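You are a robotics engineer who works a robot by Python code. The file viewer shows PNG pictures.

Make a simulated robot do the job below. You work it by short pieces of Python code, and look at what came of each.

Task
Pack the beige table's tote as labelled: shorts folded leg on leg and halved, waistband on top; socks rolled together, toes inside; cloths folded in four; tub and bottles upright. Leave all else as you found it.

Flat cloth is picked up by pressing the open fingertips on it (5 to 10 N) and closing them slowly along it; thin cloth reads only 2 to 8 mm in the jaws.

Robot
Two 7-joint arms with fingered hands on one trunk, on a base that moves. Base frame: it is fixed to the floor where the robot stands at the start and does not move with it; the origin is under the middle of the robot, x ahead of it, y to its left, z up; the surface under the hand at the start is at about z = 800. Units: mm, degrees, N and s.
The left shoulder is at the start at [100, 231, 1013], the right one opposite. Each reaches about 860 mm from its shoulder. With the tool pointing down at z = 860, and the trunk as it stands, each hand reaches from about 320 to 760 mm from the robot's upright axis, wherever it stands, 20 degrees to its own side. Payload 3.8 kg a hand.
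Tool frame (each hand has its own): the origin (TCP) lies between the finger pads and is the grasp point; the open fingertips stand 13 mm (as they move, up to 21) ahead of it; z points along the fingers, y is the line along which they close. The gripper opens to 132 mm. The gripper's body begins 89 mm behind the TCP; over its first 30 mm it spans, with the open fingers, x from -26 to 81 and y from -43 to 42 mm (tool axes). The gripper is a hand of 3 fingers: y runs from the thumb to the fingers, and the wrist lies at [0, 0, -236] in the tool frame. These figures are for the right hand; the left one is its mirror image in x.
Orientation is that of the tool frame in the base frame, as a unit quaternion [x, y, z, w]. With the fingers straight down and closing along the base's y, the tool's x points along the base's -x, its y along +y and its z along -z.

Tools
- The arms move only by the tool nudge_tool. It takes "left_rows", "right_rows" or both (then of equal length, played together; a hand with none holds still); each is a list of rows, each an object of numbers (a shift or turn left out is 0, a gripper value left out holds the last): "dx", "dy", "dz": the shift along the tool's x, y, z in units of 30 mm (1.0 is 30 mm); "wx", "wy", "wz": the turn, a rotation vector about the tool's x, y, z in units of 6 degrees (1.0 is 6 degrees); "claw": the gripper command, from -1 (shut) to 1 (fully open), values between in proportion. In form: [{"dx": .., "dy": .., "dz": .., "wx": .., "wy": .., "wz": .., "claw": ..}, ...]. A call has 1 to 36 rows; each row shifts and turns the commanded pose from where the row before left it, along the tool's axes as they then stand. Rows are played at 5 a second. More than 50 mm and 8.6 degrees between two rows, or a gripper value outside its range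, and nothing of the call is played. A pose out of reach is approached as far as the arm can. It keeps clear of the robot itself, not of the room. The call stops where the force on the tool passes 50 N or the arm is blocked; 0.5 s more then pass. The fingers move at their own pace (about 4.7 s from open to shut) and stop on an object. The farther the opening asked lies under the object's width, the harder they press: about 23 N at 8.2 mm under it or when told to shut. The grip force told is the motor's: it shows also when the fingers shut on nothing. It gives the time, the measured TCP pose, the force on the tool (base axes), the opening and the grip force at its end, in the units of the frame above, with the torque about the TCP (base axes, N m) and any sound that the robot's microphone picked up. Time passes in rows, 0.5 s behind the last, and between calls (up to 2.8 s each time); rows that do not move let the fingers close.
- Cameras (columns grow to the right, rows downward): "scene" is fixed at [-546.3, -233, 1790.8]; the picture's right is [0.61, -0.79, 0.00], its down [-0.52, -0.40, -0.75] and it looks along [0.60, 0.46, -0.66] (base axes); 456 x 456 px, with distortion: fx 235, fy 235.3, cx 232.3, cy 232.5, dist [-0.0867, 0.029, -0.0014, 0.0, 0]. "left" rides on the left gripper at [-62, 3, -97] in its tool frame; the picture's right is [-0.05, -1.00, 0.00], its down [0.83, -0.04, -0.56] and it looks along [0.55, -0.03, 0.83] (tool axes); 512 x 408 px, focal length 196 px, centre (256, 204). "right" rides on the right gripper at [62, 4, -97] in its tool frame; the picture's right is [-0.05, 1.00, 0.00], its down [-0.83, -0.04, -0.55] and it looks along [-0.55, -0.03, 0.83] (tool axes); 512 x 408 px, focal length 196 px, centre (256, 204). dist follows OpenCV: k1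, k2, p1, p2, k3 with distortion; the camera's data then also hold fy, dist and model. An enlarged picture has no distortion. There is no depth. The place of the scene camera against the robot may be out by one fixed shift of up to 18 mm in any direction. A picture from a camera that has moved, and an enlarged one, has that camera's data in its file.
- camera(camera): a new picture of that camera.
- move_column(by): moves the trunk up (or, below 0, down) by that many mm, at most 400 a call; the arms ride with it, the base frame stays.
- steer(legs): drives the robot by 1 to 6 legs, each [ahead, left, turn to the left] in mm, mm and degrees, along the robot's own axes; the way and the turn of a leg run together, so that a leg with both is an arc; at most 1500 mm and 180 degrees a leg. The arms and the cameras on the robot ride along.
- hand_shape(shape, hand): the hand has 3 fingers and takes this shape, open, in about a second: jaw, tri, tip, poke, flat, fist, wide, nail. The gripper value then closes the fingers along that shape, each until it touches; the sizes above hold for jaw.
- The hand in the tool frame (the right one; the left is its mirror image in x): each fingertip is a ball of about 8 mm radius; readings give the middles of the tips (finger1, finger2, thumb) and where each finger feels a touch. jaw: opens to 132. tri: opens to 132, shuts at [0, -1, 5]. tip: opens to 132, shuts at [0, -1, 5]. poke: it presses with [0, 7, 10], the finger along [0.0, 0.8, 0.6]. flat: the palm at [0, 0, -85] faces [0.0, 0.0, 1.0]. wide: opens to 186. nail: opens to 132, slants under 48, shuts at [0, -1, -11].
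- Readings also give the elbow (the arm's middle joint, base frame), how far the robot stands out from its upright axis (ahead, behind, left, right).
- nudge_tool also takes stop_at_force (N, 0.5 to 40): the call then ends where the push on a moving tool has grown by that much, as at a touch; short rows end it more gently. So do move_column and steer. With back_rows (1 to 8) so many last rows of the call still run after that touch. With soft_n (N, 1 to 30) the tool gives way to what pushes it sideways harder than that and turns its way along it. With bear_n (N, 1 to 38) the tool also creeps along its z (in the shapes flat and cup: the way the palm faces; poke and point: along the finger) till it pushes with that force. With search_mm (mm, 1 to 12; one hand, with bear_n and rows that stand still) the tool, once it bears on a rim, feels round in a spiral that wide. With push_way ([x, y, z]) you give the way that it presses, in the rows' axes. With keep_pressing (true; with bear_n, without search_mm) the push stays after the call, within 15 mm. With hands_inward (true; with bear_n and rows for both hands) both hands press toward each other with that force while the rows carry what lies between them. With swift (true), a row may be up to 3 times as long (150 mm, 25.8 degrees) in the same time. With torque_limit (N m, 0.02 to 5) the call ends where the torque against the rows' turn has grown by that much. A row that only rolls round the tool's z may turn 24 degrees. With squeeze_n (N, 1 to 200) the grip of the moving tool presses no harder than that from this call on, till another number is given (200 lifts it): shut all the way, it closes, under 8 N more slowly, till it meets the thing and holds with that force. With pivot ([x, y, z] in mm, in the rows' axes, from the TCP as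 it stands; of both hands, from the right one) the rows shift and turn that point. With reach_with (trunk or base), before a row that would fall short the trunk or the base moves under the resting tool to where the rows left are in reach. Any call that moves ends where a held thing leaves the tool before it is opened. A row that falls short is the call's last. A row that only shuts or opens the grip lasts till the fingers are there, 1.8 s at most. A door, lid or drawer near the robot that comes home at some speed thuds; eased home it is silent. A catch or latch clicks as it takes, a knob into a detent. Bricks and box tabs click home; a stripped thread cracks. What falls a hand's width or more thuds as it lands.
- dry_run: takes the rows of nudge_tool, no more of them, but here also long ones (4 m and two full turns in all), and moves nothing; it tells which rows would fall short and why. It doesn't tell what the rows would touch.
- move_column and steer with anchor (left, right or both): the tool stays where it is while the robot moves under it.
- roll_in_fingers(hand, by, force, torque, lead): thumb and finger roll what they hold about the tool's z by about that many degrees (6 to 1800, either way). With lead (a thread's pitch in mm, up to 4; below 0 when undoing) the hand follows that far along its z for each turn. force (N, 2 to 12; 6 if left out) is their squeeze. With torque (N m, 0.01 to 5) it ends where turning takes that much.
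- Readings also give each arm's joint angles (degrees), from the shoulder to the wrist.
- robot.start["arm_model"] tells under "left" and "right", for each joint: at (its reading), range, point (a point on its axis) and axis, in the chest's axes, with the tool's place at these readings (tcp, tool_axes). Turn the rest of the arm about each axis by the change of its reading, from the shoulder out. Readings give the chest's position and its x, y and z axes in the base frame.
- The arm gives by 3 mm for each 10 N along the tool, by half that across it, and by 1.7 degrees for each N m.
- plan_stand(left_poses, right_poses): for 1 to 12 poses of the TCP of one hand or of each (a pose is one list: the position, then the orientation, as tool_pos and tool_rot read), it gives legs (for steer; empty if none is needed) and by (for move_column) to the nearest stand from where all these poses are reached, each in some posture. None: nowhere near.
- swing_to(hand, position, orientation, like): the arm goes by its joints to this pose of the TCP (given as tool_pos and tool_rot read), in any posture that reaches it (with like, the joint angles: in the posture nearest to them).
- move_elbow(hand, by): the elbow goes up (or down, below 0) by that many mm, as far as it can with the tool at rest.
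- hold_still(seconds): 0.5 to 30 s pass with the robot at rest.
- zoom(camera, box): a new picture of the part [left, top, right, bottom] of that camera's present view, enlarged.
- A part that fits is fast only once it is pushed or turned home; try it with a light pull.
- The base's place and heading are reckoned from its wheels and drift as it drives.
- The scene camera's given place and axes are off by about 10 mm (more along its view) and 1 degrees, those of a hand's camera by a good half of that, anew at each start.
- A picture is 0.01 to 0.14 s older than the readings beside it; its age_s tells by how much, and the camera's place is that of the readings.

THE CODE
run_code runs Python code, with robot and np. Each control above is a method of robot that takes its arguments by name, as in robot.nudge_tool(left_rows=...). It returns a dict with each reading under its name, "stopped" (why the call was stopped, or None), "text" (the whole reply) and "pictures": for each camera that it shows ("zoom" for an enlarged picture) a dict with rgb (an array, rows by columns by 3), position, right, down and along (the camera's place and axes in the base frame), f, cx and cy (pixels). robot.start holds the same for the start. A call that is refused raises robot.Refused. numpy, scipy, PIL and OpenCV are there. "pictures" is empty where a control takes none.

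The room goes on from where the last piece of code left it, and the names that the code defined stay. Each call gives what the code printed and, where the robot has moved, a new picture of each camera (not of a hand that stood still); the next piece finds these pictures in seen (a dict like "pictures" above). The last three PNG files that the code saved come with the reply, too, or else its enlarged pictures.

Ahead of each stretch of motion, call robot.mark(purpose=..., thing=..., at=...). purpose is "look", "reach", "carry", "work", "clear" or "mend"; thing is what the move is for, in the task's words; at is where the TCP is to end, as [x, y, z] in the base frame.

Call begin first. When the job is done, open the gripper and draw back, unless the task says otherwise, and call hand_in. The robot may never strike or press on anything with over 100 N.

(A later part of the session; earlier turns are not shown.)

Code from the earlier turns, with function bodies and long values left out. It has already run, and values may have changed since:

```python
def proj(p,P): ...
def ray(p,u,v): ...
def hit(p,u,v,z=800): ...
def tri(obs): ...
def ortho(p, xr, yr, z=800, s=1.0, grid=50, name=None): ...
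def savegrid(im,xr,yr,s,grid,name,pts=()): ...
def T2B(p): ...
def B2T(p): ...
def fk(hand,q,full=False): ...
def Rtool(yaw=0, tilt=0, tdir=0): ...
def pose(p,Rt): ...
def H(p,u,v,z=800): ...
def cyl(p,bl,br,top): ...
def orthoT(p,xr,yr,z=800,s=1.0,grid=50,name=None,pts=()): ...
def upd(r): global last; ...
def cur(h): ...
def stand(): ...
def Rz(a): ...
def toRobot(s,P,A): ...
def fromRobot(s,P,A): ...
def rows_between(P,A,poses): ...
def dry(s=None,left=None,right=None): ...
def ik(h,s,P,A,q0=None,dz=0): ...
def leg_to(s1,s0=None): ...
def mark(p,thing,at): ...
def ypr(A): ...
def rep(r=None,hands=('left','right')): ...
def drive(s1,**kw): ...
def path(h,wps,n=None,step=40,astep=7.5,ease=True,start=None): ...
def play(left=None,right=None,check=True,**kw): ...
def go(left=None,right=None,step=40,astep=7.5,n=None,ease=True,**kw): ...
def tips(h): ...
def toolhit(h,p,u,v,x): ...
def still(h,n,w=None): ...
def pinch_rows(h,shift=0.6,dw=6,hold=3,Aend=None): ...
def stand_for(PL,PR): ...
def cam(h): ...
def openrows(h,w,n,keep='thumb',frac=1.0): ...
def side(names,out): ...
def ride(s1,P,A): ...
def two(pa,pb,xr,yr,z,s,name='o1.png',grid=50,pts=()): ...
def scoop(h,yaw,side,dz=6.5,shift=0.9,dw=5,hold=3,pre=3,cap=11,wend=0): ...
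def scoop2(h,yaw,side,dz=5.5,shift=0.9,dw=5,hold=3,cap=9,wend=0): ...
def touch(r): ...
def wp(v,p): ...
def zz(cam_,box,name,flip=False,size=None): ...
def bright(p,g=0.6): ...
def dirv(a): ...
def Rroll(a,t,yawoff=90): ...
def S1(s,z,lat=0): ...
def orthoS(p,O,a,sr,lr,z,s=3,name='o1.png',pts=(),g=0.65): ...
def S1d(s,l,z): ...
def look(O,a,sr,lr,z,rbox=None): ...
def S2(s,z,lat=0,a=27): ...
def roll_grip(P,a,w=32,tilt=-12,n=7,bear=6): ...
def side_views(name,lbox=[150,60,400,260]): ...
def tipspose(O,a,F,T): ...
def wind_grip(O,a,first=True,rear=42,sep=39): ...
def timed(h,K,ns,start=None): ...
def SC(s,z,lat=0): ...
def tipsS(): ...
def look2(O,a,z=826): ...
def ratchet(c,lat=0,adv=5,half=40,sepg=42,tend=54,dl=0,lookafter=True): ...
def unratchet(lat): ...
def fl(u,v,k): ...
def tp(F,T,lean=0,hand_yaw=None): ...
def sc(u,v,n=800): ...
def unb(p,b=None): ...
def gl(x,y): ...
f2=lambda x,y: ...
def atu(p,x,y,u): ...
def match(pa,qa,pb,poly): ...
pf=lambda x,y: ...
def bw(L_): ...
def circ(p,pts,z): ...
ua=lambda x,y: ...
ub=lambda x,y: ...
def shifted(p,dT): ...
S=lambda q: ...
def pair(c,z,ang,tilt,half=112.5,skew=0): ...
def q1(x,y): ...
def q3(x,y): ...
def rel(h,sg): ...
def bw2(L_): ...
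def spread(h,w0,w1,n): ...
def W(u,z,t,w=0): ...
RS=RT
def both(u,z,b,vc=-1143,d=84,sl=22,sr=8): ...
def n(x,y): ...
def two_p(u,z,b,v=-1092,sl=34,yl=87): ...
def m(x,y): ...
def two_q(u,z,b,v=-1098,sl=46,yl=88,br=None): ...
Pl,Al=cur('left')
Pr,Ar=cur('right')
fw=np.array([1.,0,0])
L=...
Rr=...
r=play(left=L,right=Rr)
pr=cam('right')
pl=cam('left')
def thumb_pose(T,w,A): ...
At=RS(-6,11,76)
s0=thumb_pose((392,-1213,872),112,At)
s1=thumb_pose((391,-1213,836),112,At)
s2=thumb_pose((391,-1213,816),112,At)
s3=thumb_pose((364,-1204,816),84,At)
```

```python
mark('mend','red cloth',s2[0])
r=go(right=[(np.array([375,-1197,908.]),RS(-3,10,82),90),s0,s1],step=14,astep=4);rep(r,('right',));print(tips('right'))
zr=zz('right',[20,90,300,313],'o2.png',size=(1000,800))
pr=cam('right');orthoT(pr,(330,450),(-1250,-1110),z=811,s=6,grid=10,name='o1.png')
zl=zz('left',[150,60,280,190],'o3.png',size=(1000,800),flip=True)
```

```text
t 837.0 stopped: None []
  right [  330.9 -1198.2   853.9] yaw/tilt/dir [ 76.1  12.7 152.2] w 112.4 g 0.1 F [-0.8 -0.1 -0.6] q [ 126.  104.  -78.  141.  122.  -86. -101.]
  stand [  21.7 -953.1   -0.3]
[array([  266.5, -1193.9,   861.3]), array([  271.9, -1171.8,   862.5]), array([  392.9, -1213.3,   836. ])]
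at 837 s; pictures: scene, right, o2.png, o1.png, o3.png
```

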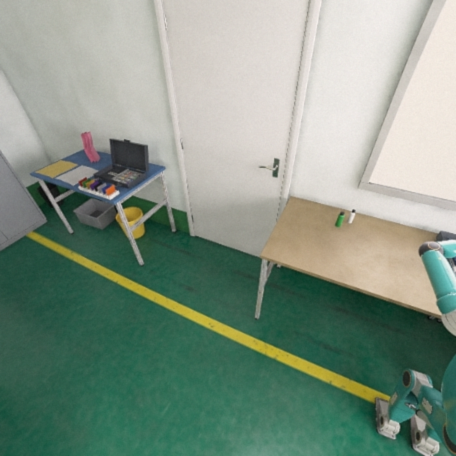

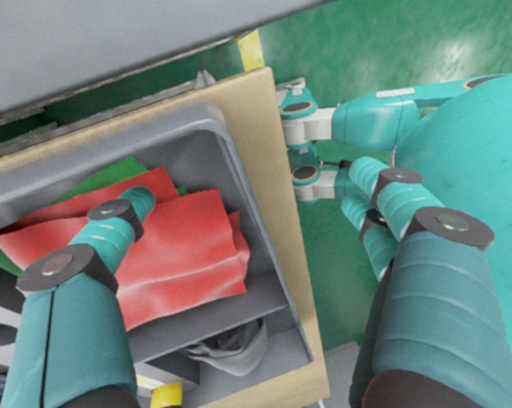

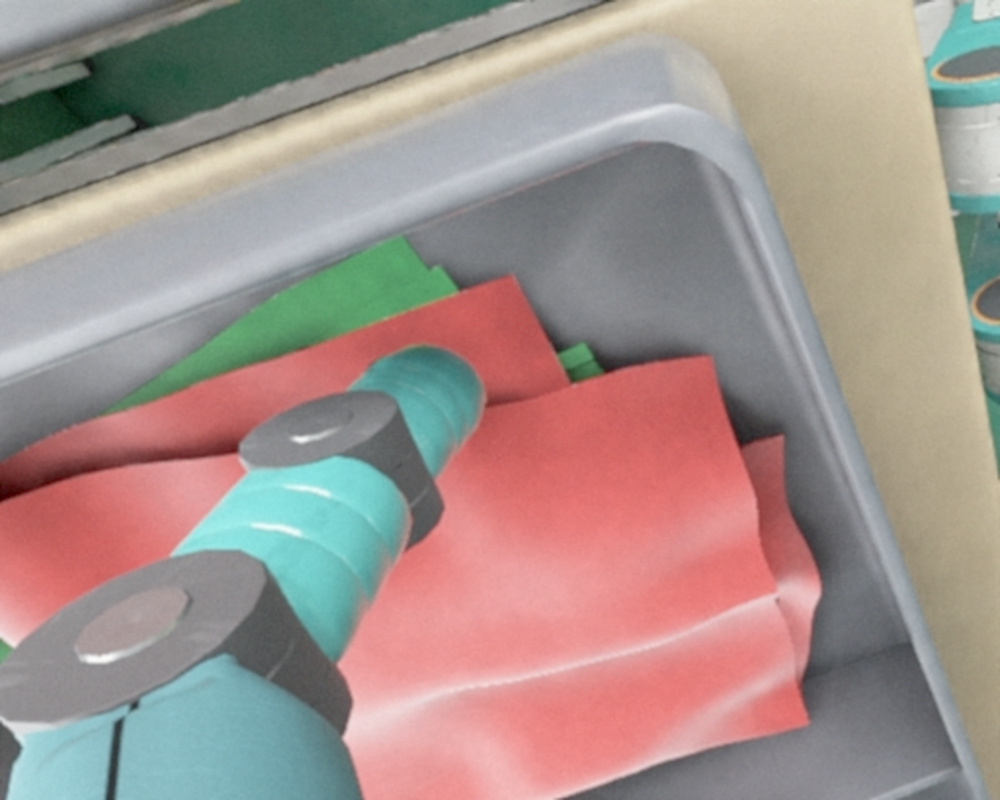

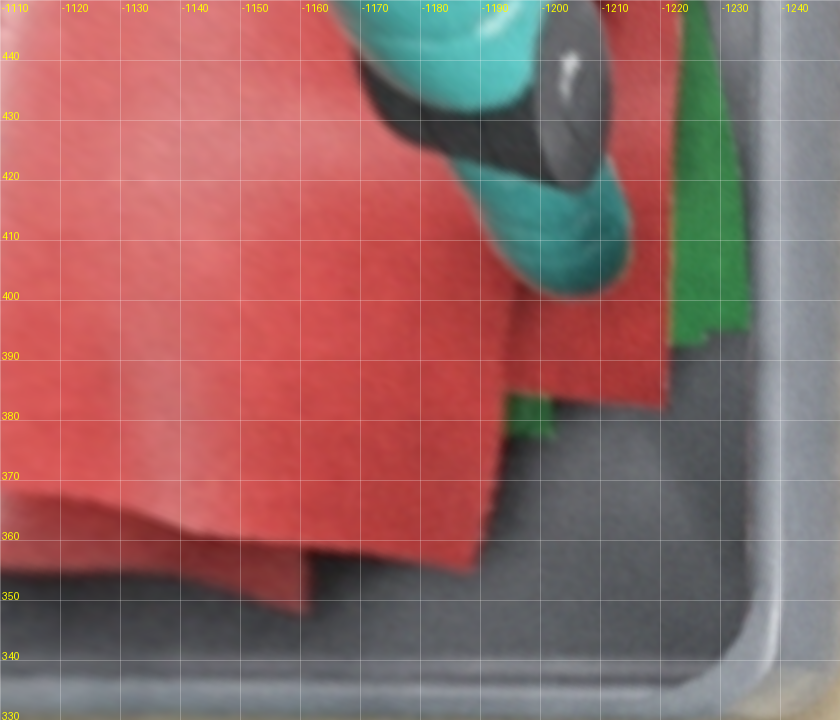

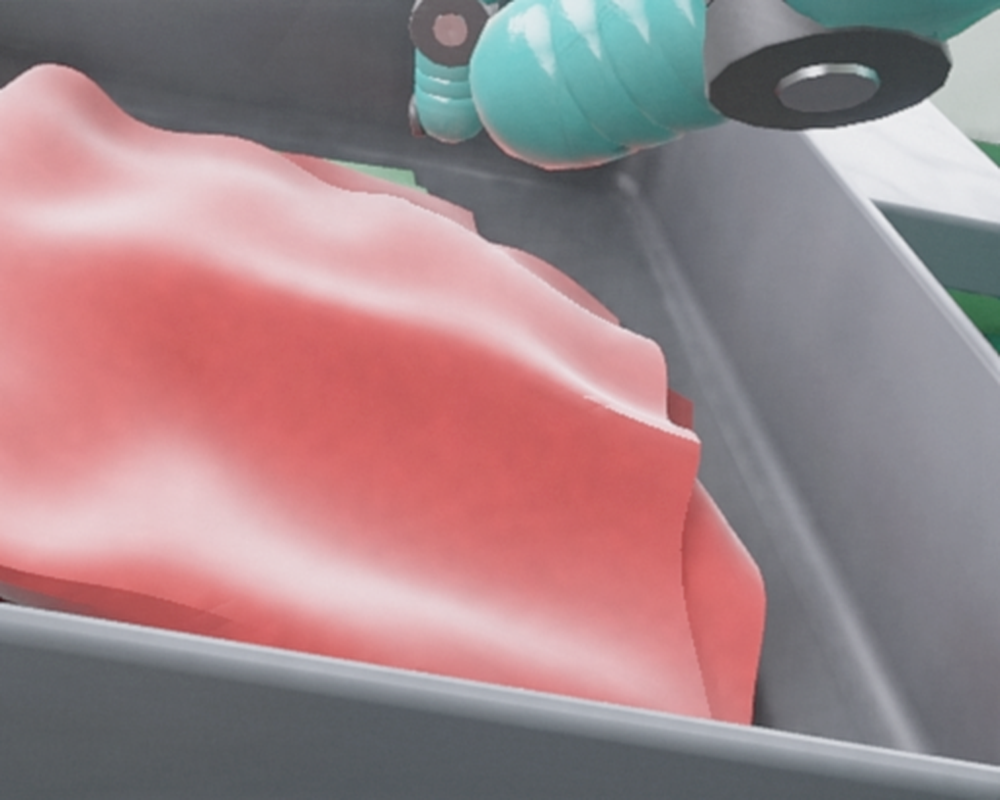

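```python
a0=thumb_pose((385.5,-1215,820),112,At)
r=play(right=timed('right',[a0],[4]),stop_at_force=3);rep(r,('right',));print(tips('right'))
z0=820
rows=[a0]*4+timed('right',[thumb_pose((371,-1209,z0),97,At),thumb_pose((356,-1196,z0),80,At)],[5,5],start=a0)
r=play(right=rows+[rows[-1]],bear_n=2.5);rep(r,('right',));print(tips('right'))
zr=zz('right',[20,110,320,350],'o2.png',size=(1000,800))
pr=cam('right');pl=cam('left');two(pl,pr,(320,560),(-1260,-1030),814,2.8,grid=20)
zl=zz('left',[150,50,370,220],'o3.png',size=(1000,800),flip=True)
```

```text
t 838.3 stopped: None []
  right [  325.2 -1200.    837.2] yaw/tilt/dir [ 75.5  12.5 151.8] w 112.4 g 0.0 F [-0.7 -0.1 -0.6] q [ 124.  104.  -79.  143.  119.  -84. -101.]
  stand [  21.7 -953.1   -0.3]
[array([  260.8, -1195. ,   844.5]), array([  266.5, -1173.1,   845.7]), array([  387.1, -1215.7,   819.5])]
t 841.6 stopped: None ['right hand out of reach, approached as far as the arm can: row 14 (row 14: joint 4, 6 at its end (1 is at the shoulder); short by 1.0 mm and 0.0 degrees)']
  right [  311.  -1185.9   831. ] yaw/tilt/dir [ 75.7  12.6 149.3] w 78.2 g 0.1 F [-0.6 -0.2 -0.6] q [ 77.  96. -26. 145. 118. -91. -92.]
  stand [  21.7 -953.1   -0.3]
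[array([  262.2, -1186.2,   834.8]), array([  268.6, -1162.7,   835.7]), array([  355.4, -1197. ,   816.8])]
at 842 s; pictures: scene, right, o2.png, o1.png, o3.png
```

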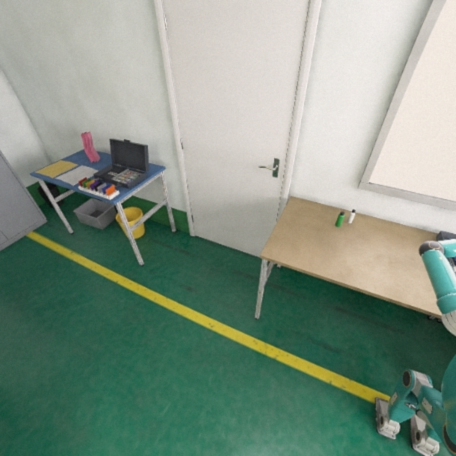

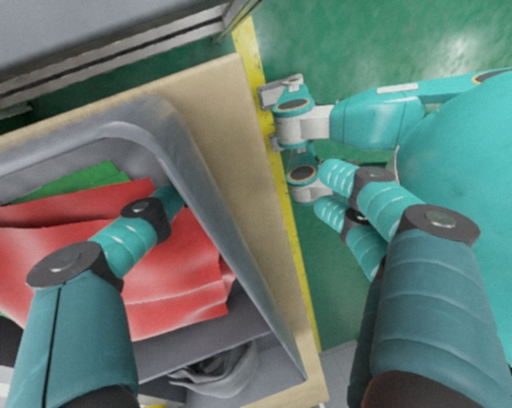

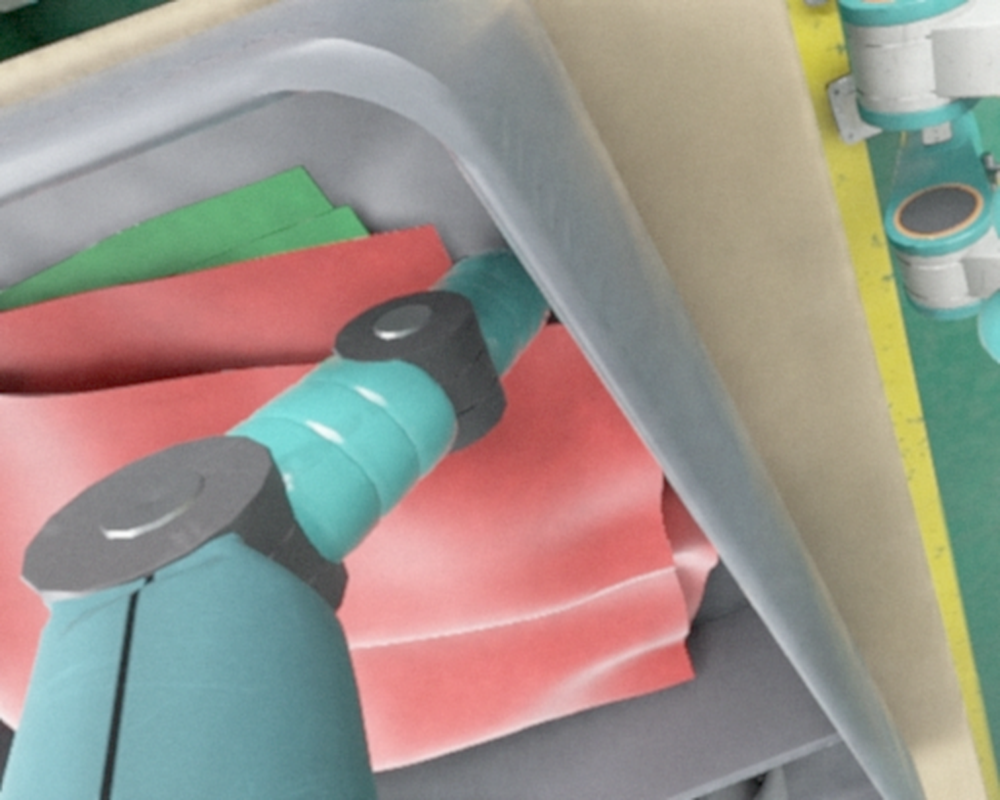

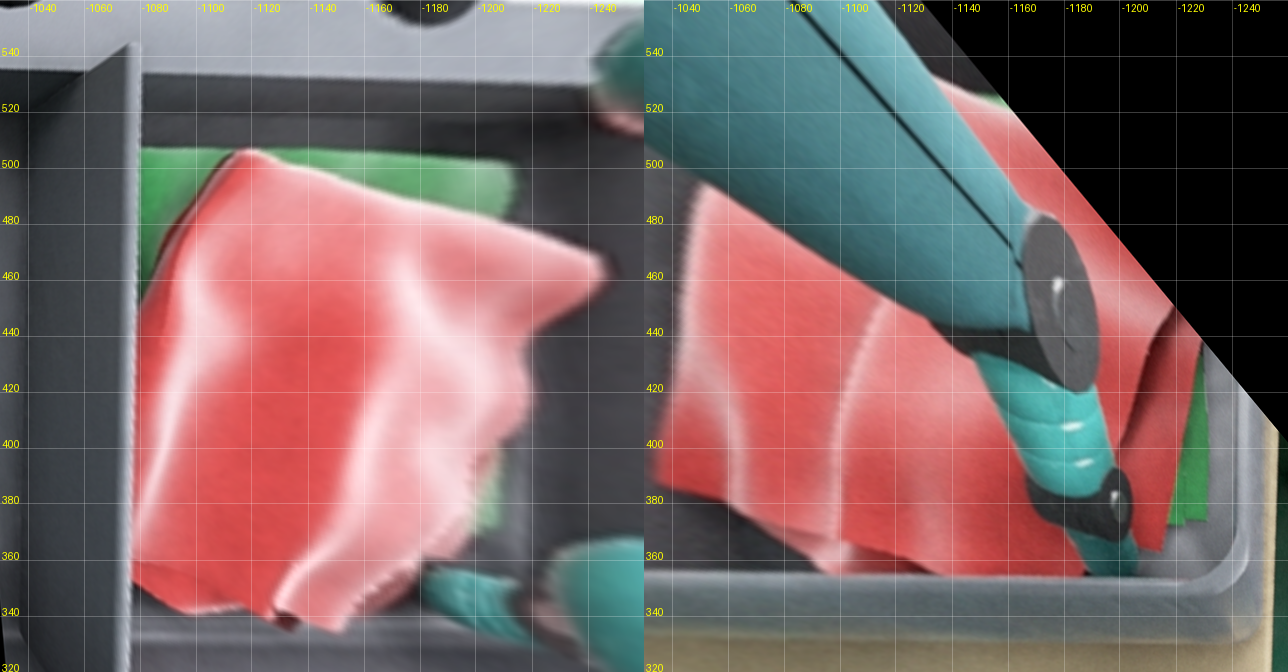

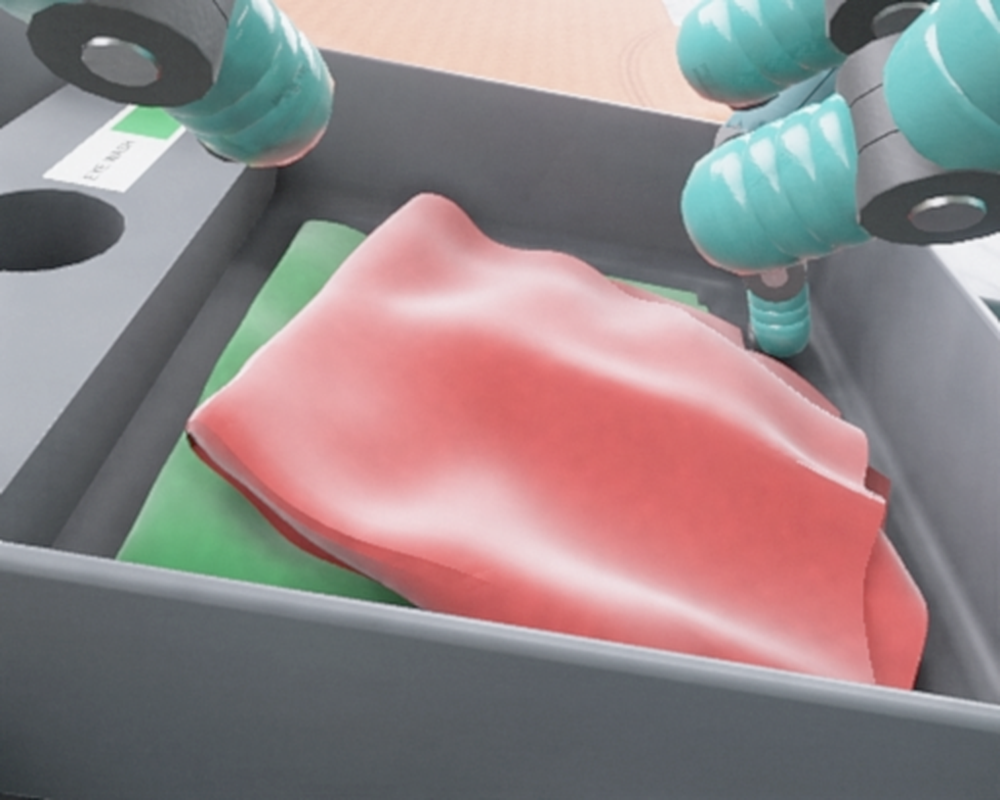

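```python
print(cur('right'),cur('left'),stand())
```

```text
(array([  311. , -1185.9,   831. ]), array([[-0.3, -0.9, -0.2],
       [-1. ,  0.2,  0.1],
       [-0.1,  0.2, -1. ]])) (array([  451.7, -1062.3,   925. ]), array([[ 0.1, -1. , -0.1],
       [-0.8,  0. , -0.6],
       [ 0.6,  0.2, -0.8]])) [  21.7 -953.1   -0.3]
at 842 s; pictures: none, as the robot has not moved
```

```python
P,A=cur('right')
wp=[(P+[0,0,40],A,78),(P+[0,0,80],A,78),(np.array([375,-1185,945.]),RS(0,0,88),70)]
print(dry(right=[w[:2] for w in wp]))
mark('clear','cloths',wp[-1][0])
r=go(right=wp,step=30)
rep(r)
```

```text
every row is in reach
right fingertips at the last pose, as now bent (base frame): [[573.0, -1097.0, 939.0], [569.0, -1073.0, 938.0], [665.0, -1068.0, 939.0]]
t 843.5 stopped: None []
  left [  451.7 -1062.2   925. ] yaw/tilt/dir [  88.    37.4 -103.9] w 42.6 g 0.1 F [ 0.6 -0.4 -0.8] q [122.  48. -63. 105. -69.  66.  86.]
  right [  374.3 -1182.7   943.7] yaw/tilt/dir [  88.     0.4 -160.6] w 70.0 g 0.0 F [-0.6 -0.1 -0.6] q [ 108.   85.  -33.  132.  122. -111.  -97.]
  stand [  21.7 -953.1   -0.3]
at 843 s; pictures: scene, right
```

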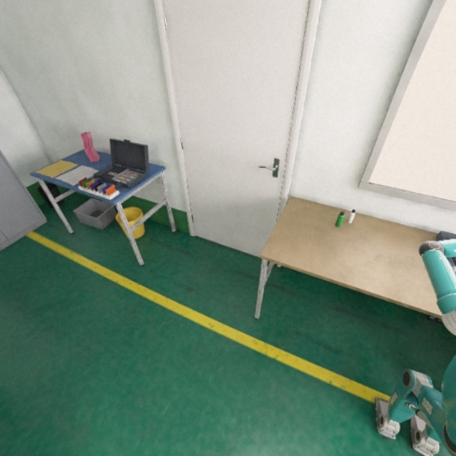

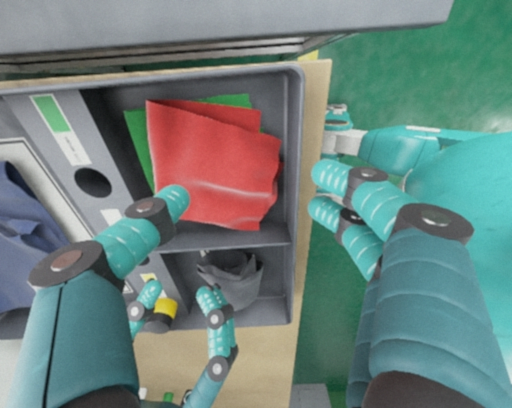

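```python
z=zz('right',[110,75,310,240],'a.png',flip=True,size=(1024,816))
orthoT(z,(320,540),(-1260,-1030),z=813,s=4,grid=20,name='b.png')
```

```text
at 843 s; pictures: a.png, b.png
```

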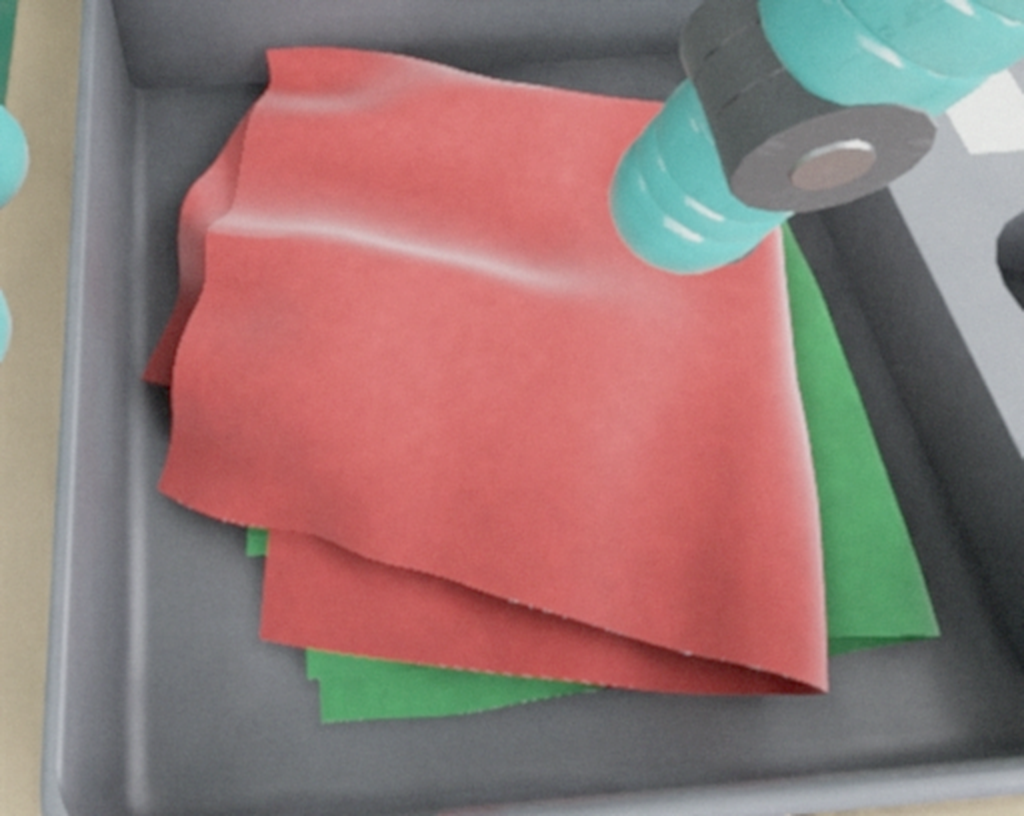

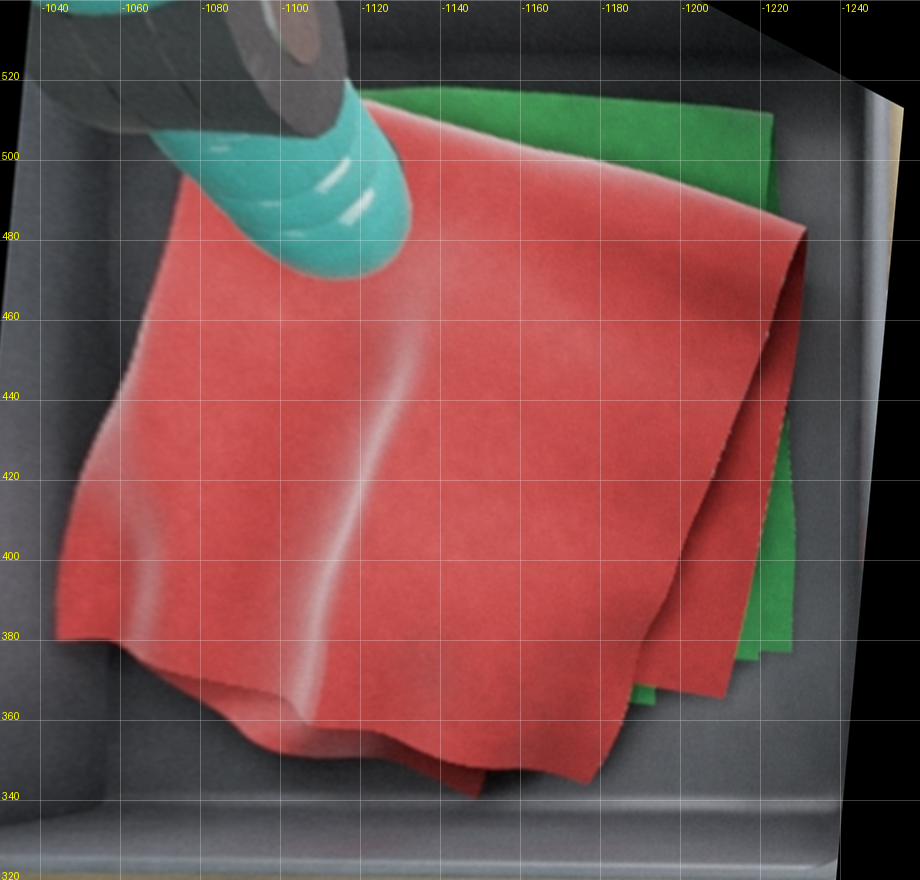

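```python
print(tips('right'))
zr0=z
zl0=zz('left',[130,120,370,311],'a.png',flip=False,size=(1024,816))
two(zl0,zr0,(320,540),(-1260,-1030),813,3,grid=20)
for bk in (11,14,17):
    A=RS(-3,bk,88)
    for T in ([351,-1147,817],[361,-1180,817]):
        P=thumb_pose(np.array(T,float),70,A)
        P=P[0] if isinstance(P,tuple) else P
        print(bk,P,ik('right',stand(),P,A))
```

```text
[array([  331.2, -1192.6,   939. ]), array([  331.7, -1168.8,   939. ]), array([  417.9, -1184.3,   939.6])]
11 [  309.1 -1145.7   829.3] (array([  80.1,   65.3,  -20.1,  143. ,  114.6, -114. ,  -80.7]), np.float64(4.065141424061277))
11 [  319.1 -1178.7   829.3] (array([ 86.7,  88.6, -34.1, 143. , 116.3, -96.7, -98. ]), np.float64(0.005196792796726859))
14 [  309.8 -1145.7   831.5] (array([ 94.3,  80.4, -40.6, 142.5, 117.8, -97.5, -89.5]), np.float64(0.0007065045358808451))
14 [  319.8 -1178.7   831.5] (array([ 90.2,  88.8, -38.9, 140.7, 118.3, -96.5, -99.6]), np.float64(0.0011815473850955557))
17 [  310.6 -1145.7   833.6] (array([ 94.3,  79.6, -41.3, 140. , 119.6, -98.5, -90.7]), np.float64(0.0005874942233502354))
17 [  320.6 -1178.7   833.6] (array([  90.3,   87.4,  -39.6,  138.3,  120.1,  -98.3, -100.2]), np.float64(0.0009907566771769855))
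at 843 s; pictures: a.png, o1.png
```

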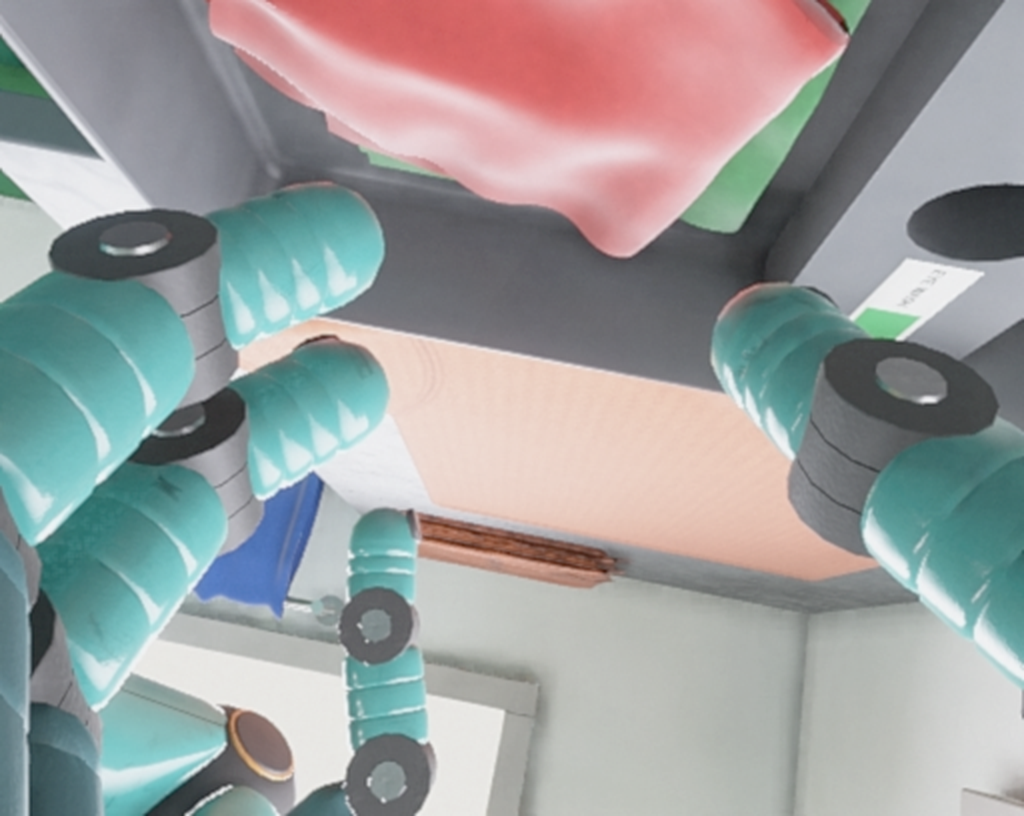

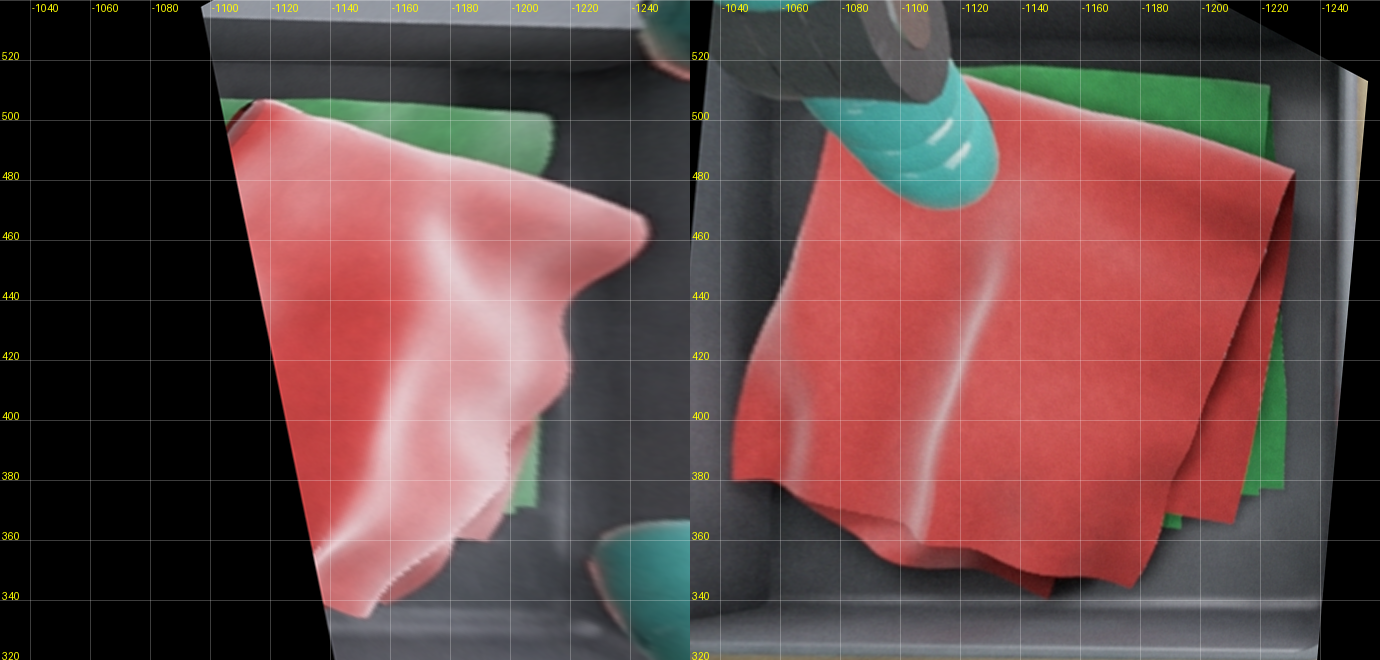

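```python
A=RS(-3,16,88)
T0=np.array([352,-1147,817.])
wp=[thumb_pose(T0+[2,-3,85],70,A),thumb_pose(T0+[1,0,50],70,A),thumb_pose(T0+[0,0,22],70,A)]
print(dry(right=[w[:2] for w in wp]))
mark('reach','cloths',thumb_pose(T0,70,A)[0])
r=go(right=wp,step=25)
rep(r); print(tips('right'))
z=zz('right',[130,120,370,311],'a.png',flip=True,size=(1024,816))
orthoT(z,(320,440),(-1240,-1080),z=812,s=5,grid=20,name='b.png')
zl=zz('left',[100,40,340,231],'c.png',size=(1024,816))
```

```text
every row is in reach
right fingertips at the last pose, as now bent (base frame): [[509.0, -1073.0, 862.0], [505.0, -1049.0, 863.0], [589.0, -1046.0, 839.0]]
t 845.3 stopped: None []
  left [  451.6 -1062.2   925.1] yaw/tilt/dir [  88.    37.4 -103.9] w 42.6 g 0.0 F [ 0.5 -0.4 -0.9] q [123.  48. -63. 105. -69.  66.  86.]
  right [  311.8 -1147.1   855.1] yaw/tilt/dir [ 87.9  16.  170. ] w 70.0 g 0.0 F [-0.7 -0.1 -0.5] q [100.  83. -43. 141. 123. -98. -91.]
  stand [  21.7 -953.1   -0.3]
[array([  268.9, -1156.7,   861.6]), array([  269.6, -1132.9,   862.6]), array([  352.7, -1148.5,   839.5])]
at 845 s; pictures: scene, right, a.png, b.png, c.png
```

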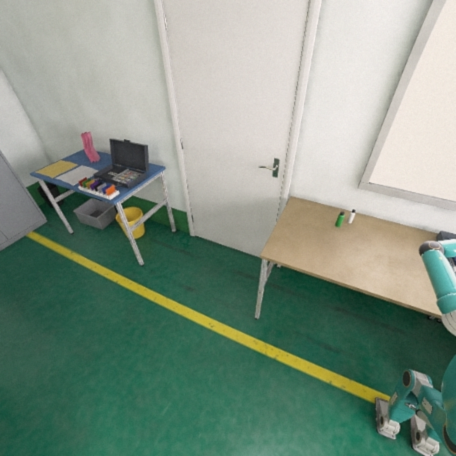

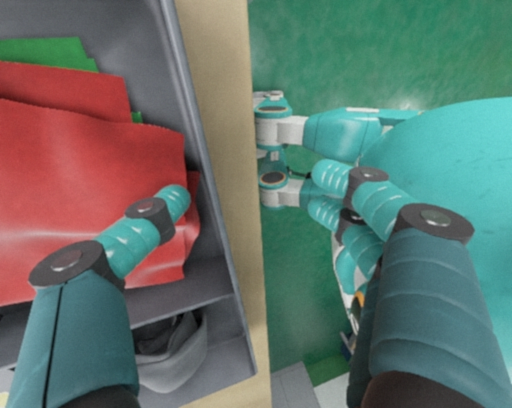

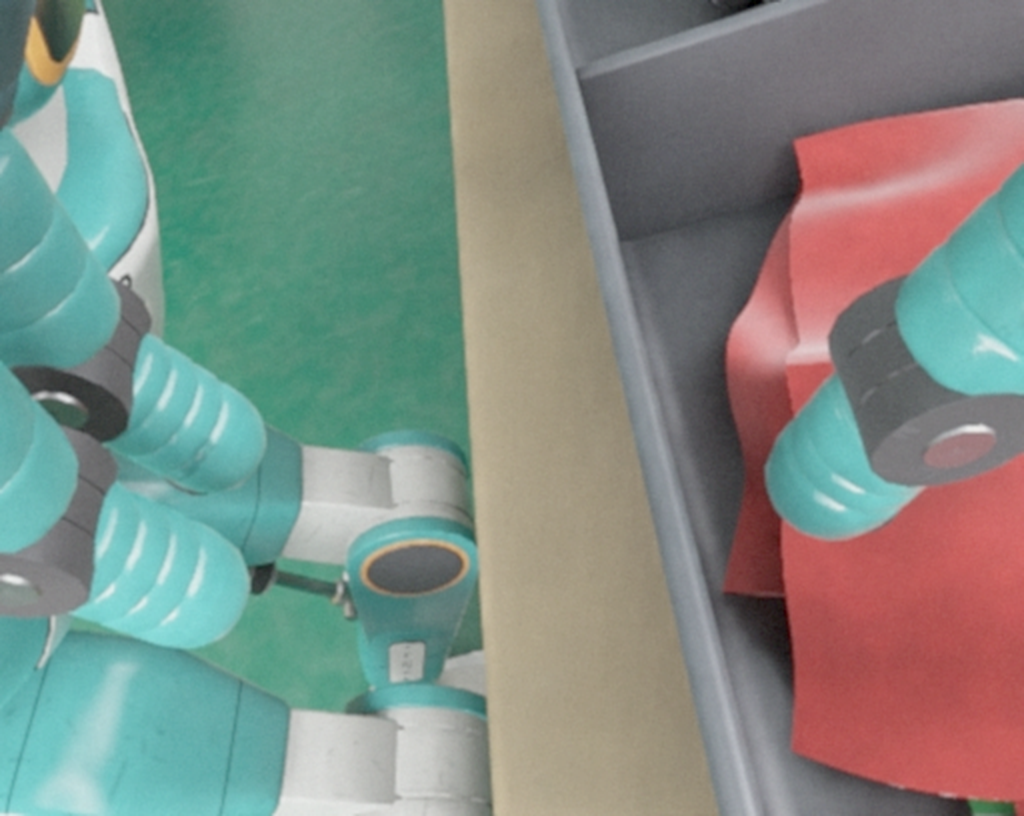

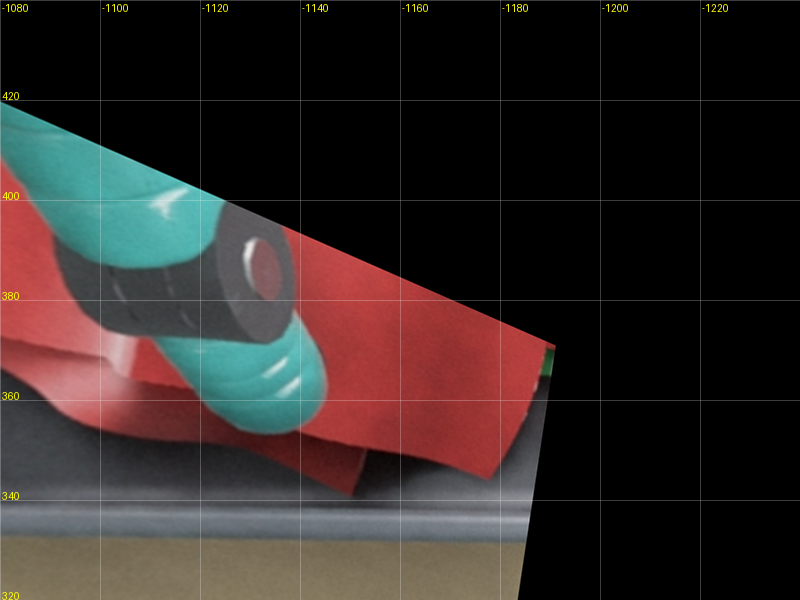

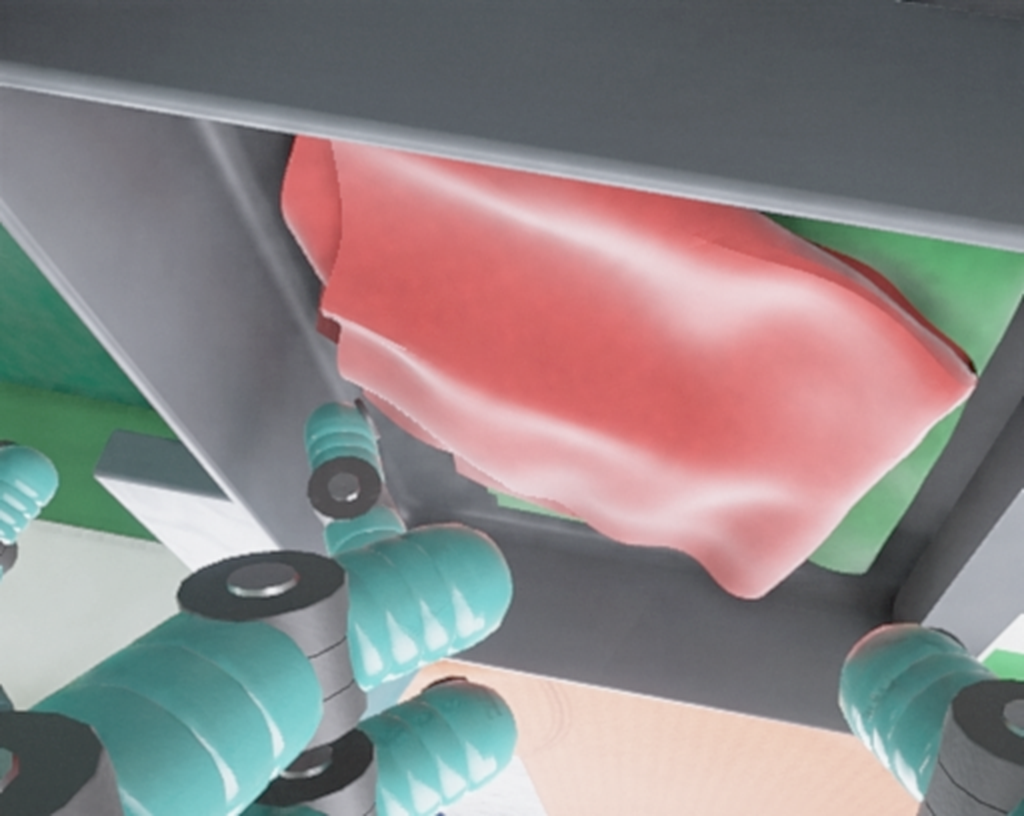

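```python
T0=np.array([351.5,-1146,812.])
mark('work','cloths',thumb_pose(np.array([362,-1181,816.]),70,A)[0])
rows=timed('right',[thumb_pose(T0+[0,0,12],70,A),thumb_pose(T0,70,A)],[3,5])
r=play(right=rows,stop_at_force=2.5)
rep(r,['right']); print(tips('right'))
z=zz('right',[30,60,290,267],'a.png',flip=True,size=(1024,816))
orthoT(z,(320,440),(-1240,-1080),z=812,s=5,grid=20,name='b.png')
zl=zz('left',[100,40,340,231],'c.png',size=(1024,816))
```

```text
t 847.5 stopped: stopped in row 8 (right hand): the force on the tool changed by as much as was asked; the commanded pose now lies on the row's line, as far along as the tool got []
  right [  311.1 -1143.9   832.3] yaw/tilt/dir [ 88.   16.1 168.3] w 69.6 g 0.0 F [-0.5 -0.3  0.9] q [ 96.  82. -45. 142. 119. -95. -91.]
  stand [  21.7 -953.1   -0.3]
[array([  268.2, -1153.6,   838.6]), array([  269. , -1129.8,   839.9]), array([  352. , -1145.3,   816.7])]
at 847 s; pictures: scene, right, a.png, b.png, c.png
```

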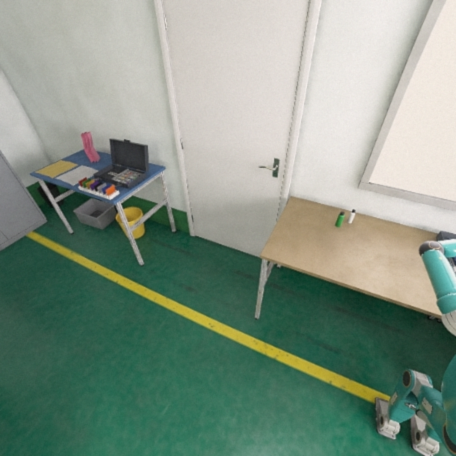

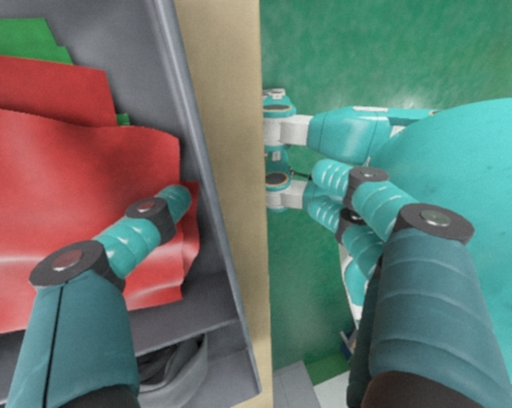

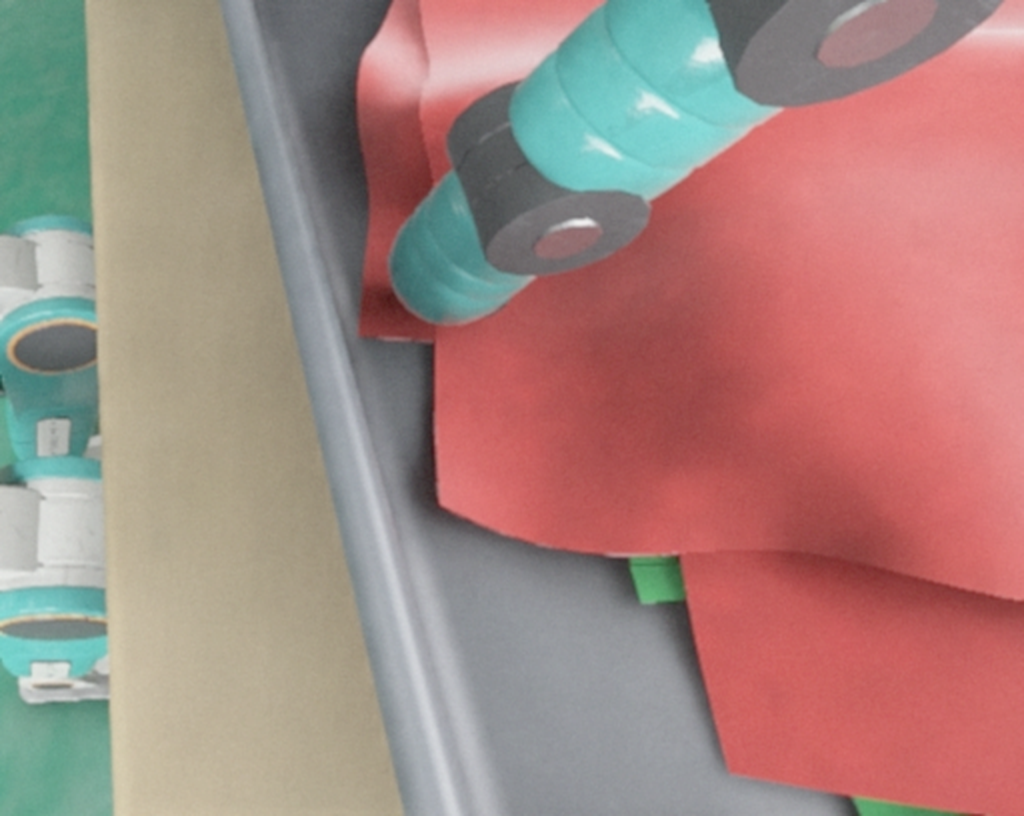

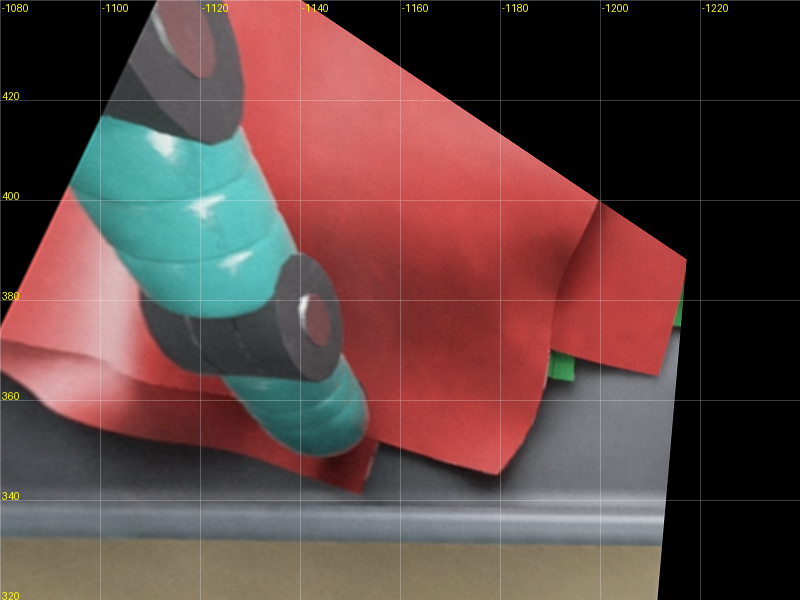

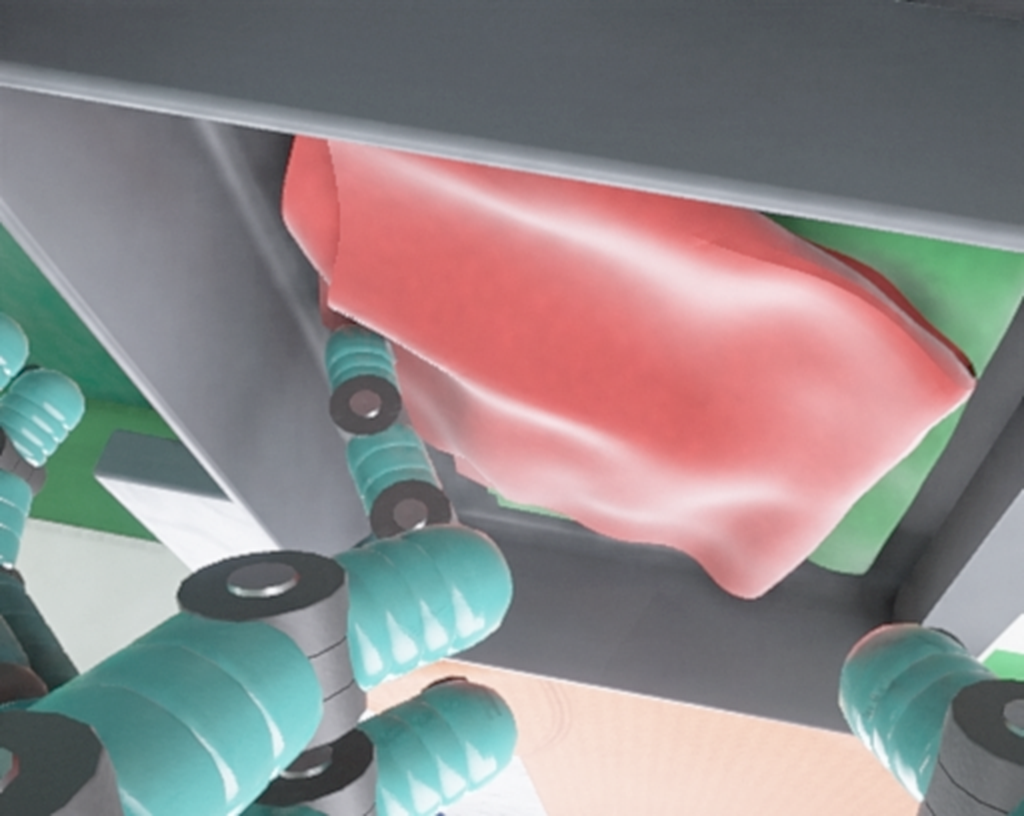

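```python
P,A_=cur('right')
down=(A_.T@np.array([0,0,-1.])).tolist()
rows=timed('right',[(P+[0,0,-0.5],A_,70),(P+[5,-24,-0.5],A_,70)],[1,6])
r=play(right=rows,bear_n=2.5,push_way=down)
rep(r,['right']); print(tips('right'))
z=zz('right',[0,30,290,261],'a.png',flip=True,size=(1024,816))
orthoT(z,(320,440),(-1240,-1080),z=812,s=5,grid=20,name='b.png')
zl=zz('left',[100,40,340,231],'c.png',size=(1024,816))
```

```text
t 849.3 stopped: None []
  right [  315.7 -1167.5   832.3] yaw/tilt/dir [ 88.2  16.  168.1] w 70.6 g 0.1 F [-0.9  0.7  4.1] q [ 93.  88. -43. 141. 119. -95. -98.]
  stand [  21.7 -953.1   -0.3]
[array([  272.8, -1177.2,   838.6]), array([  273.5, -1153.5,   839.9]), array([  356.7, -1168.3,   816. ])]
at 849 s; pictures: scene, right, a.png, b.png, c.png
```

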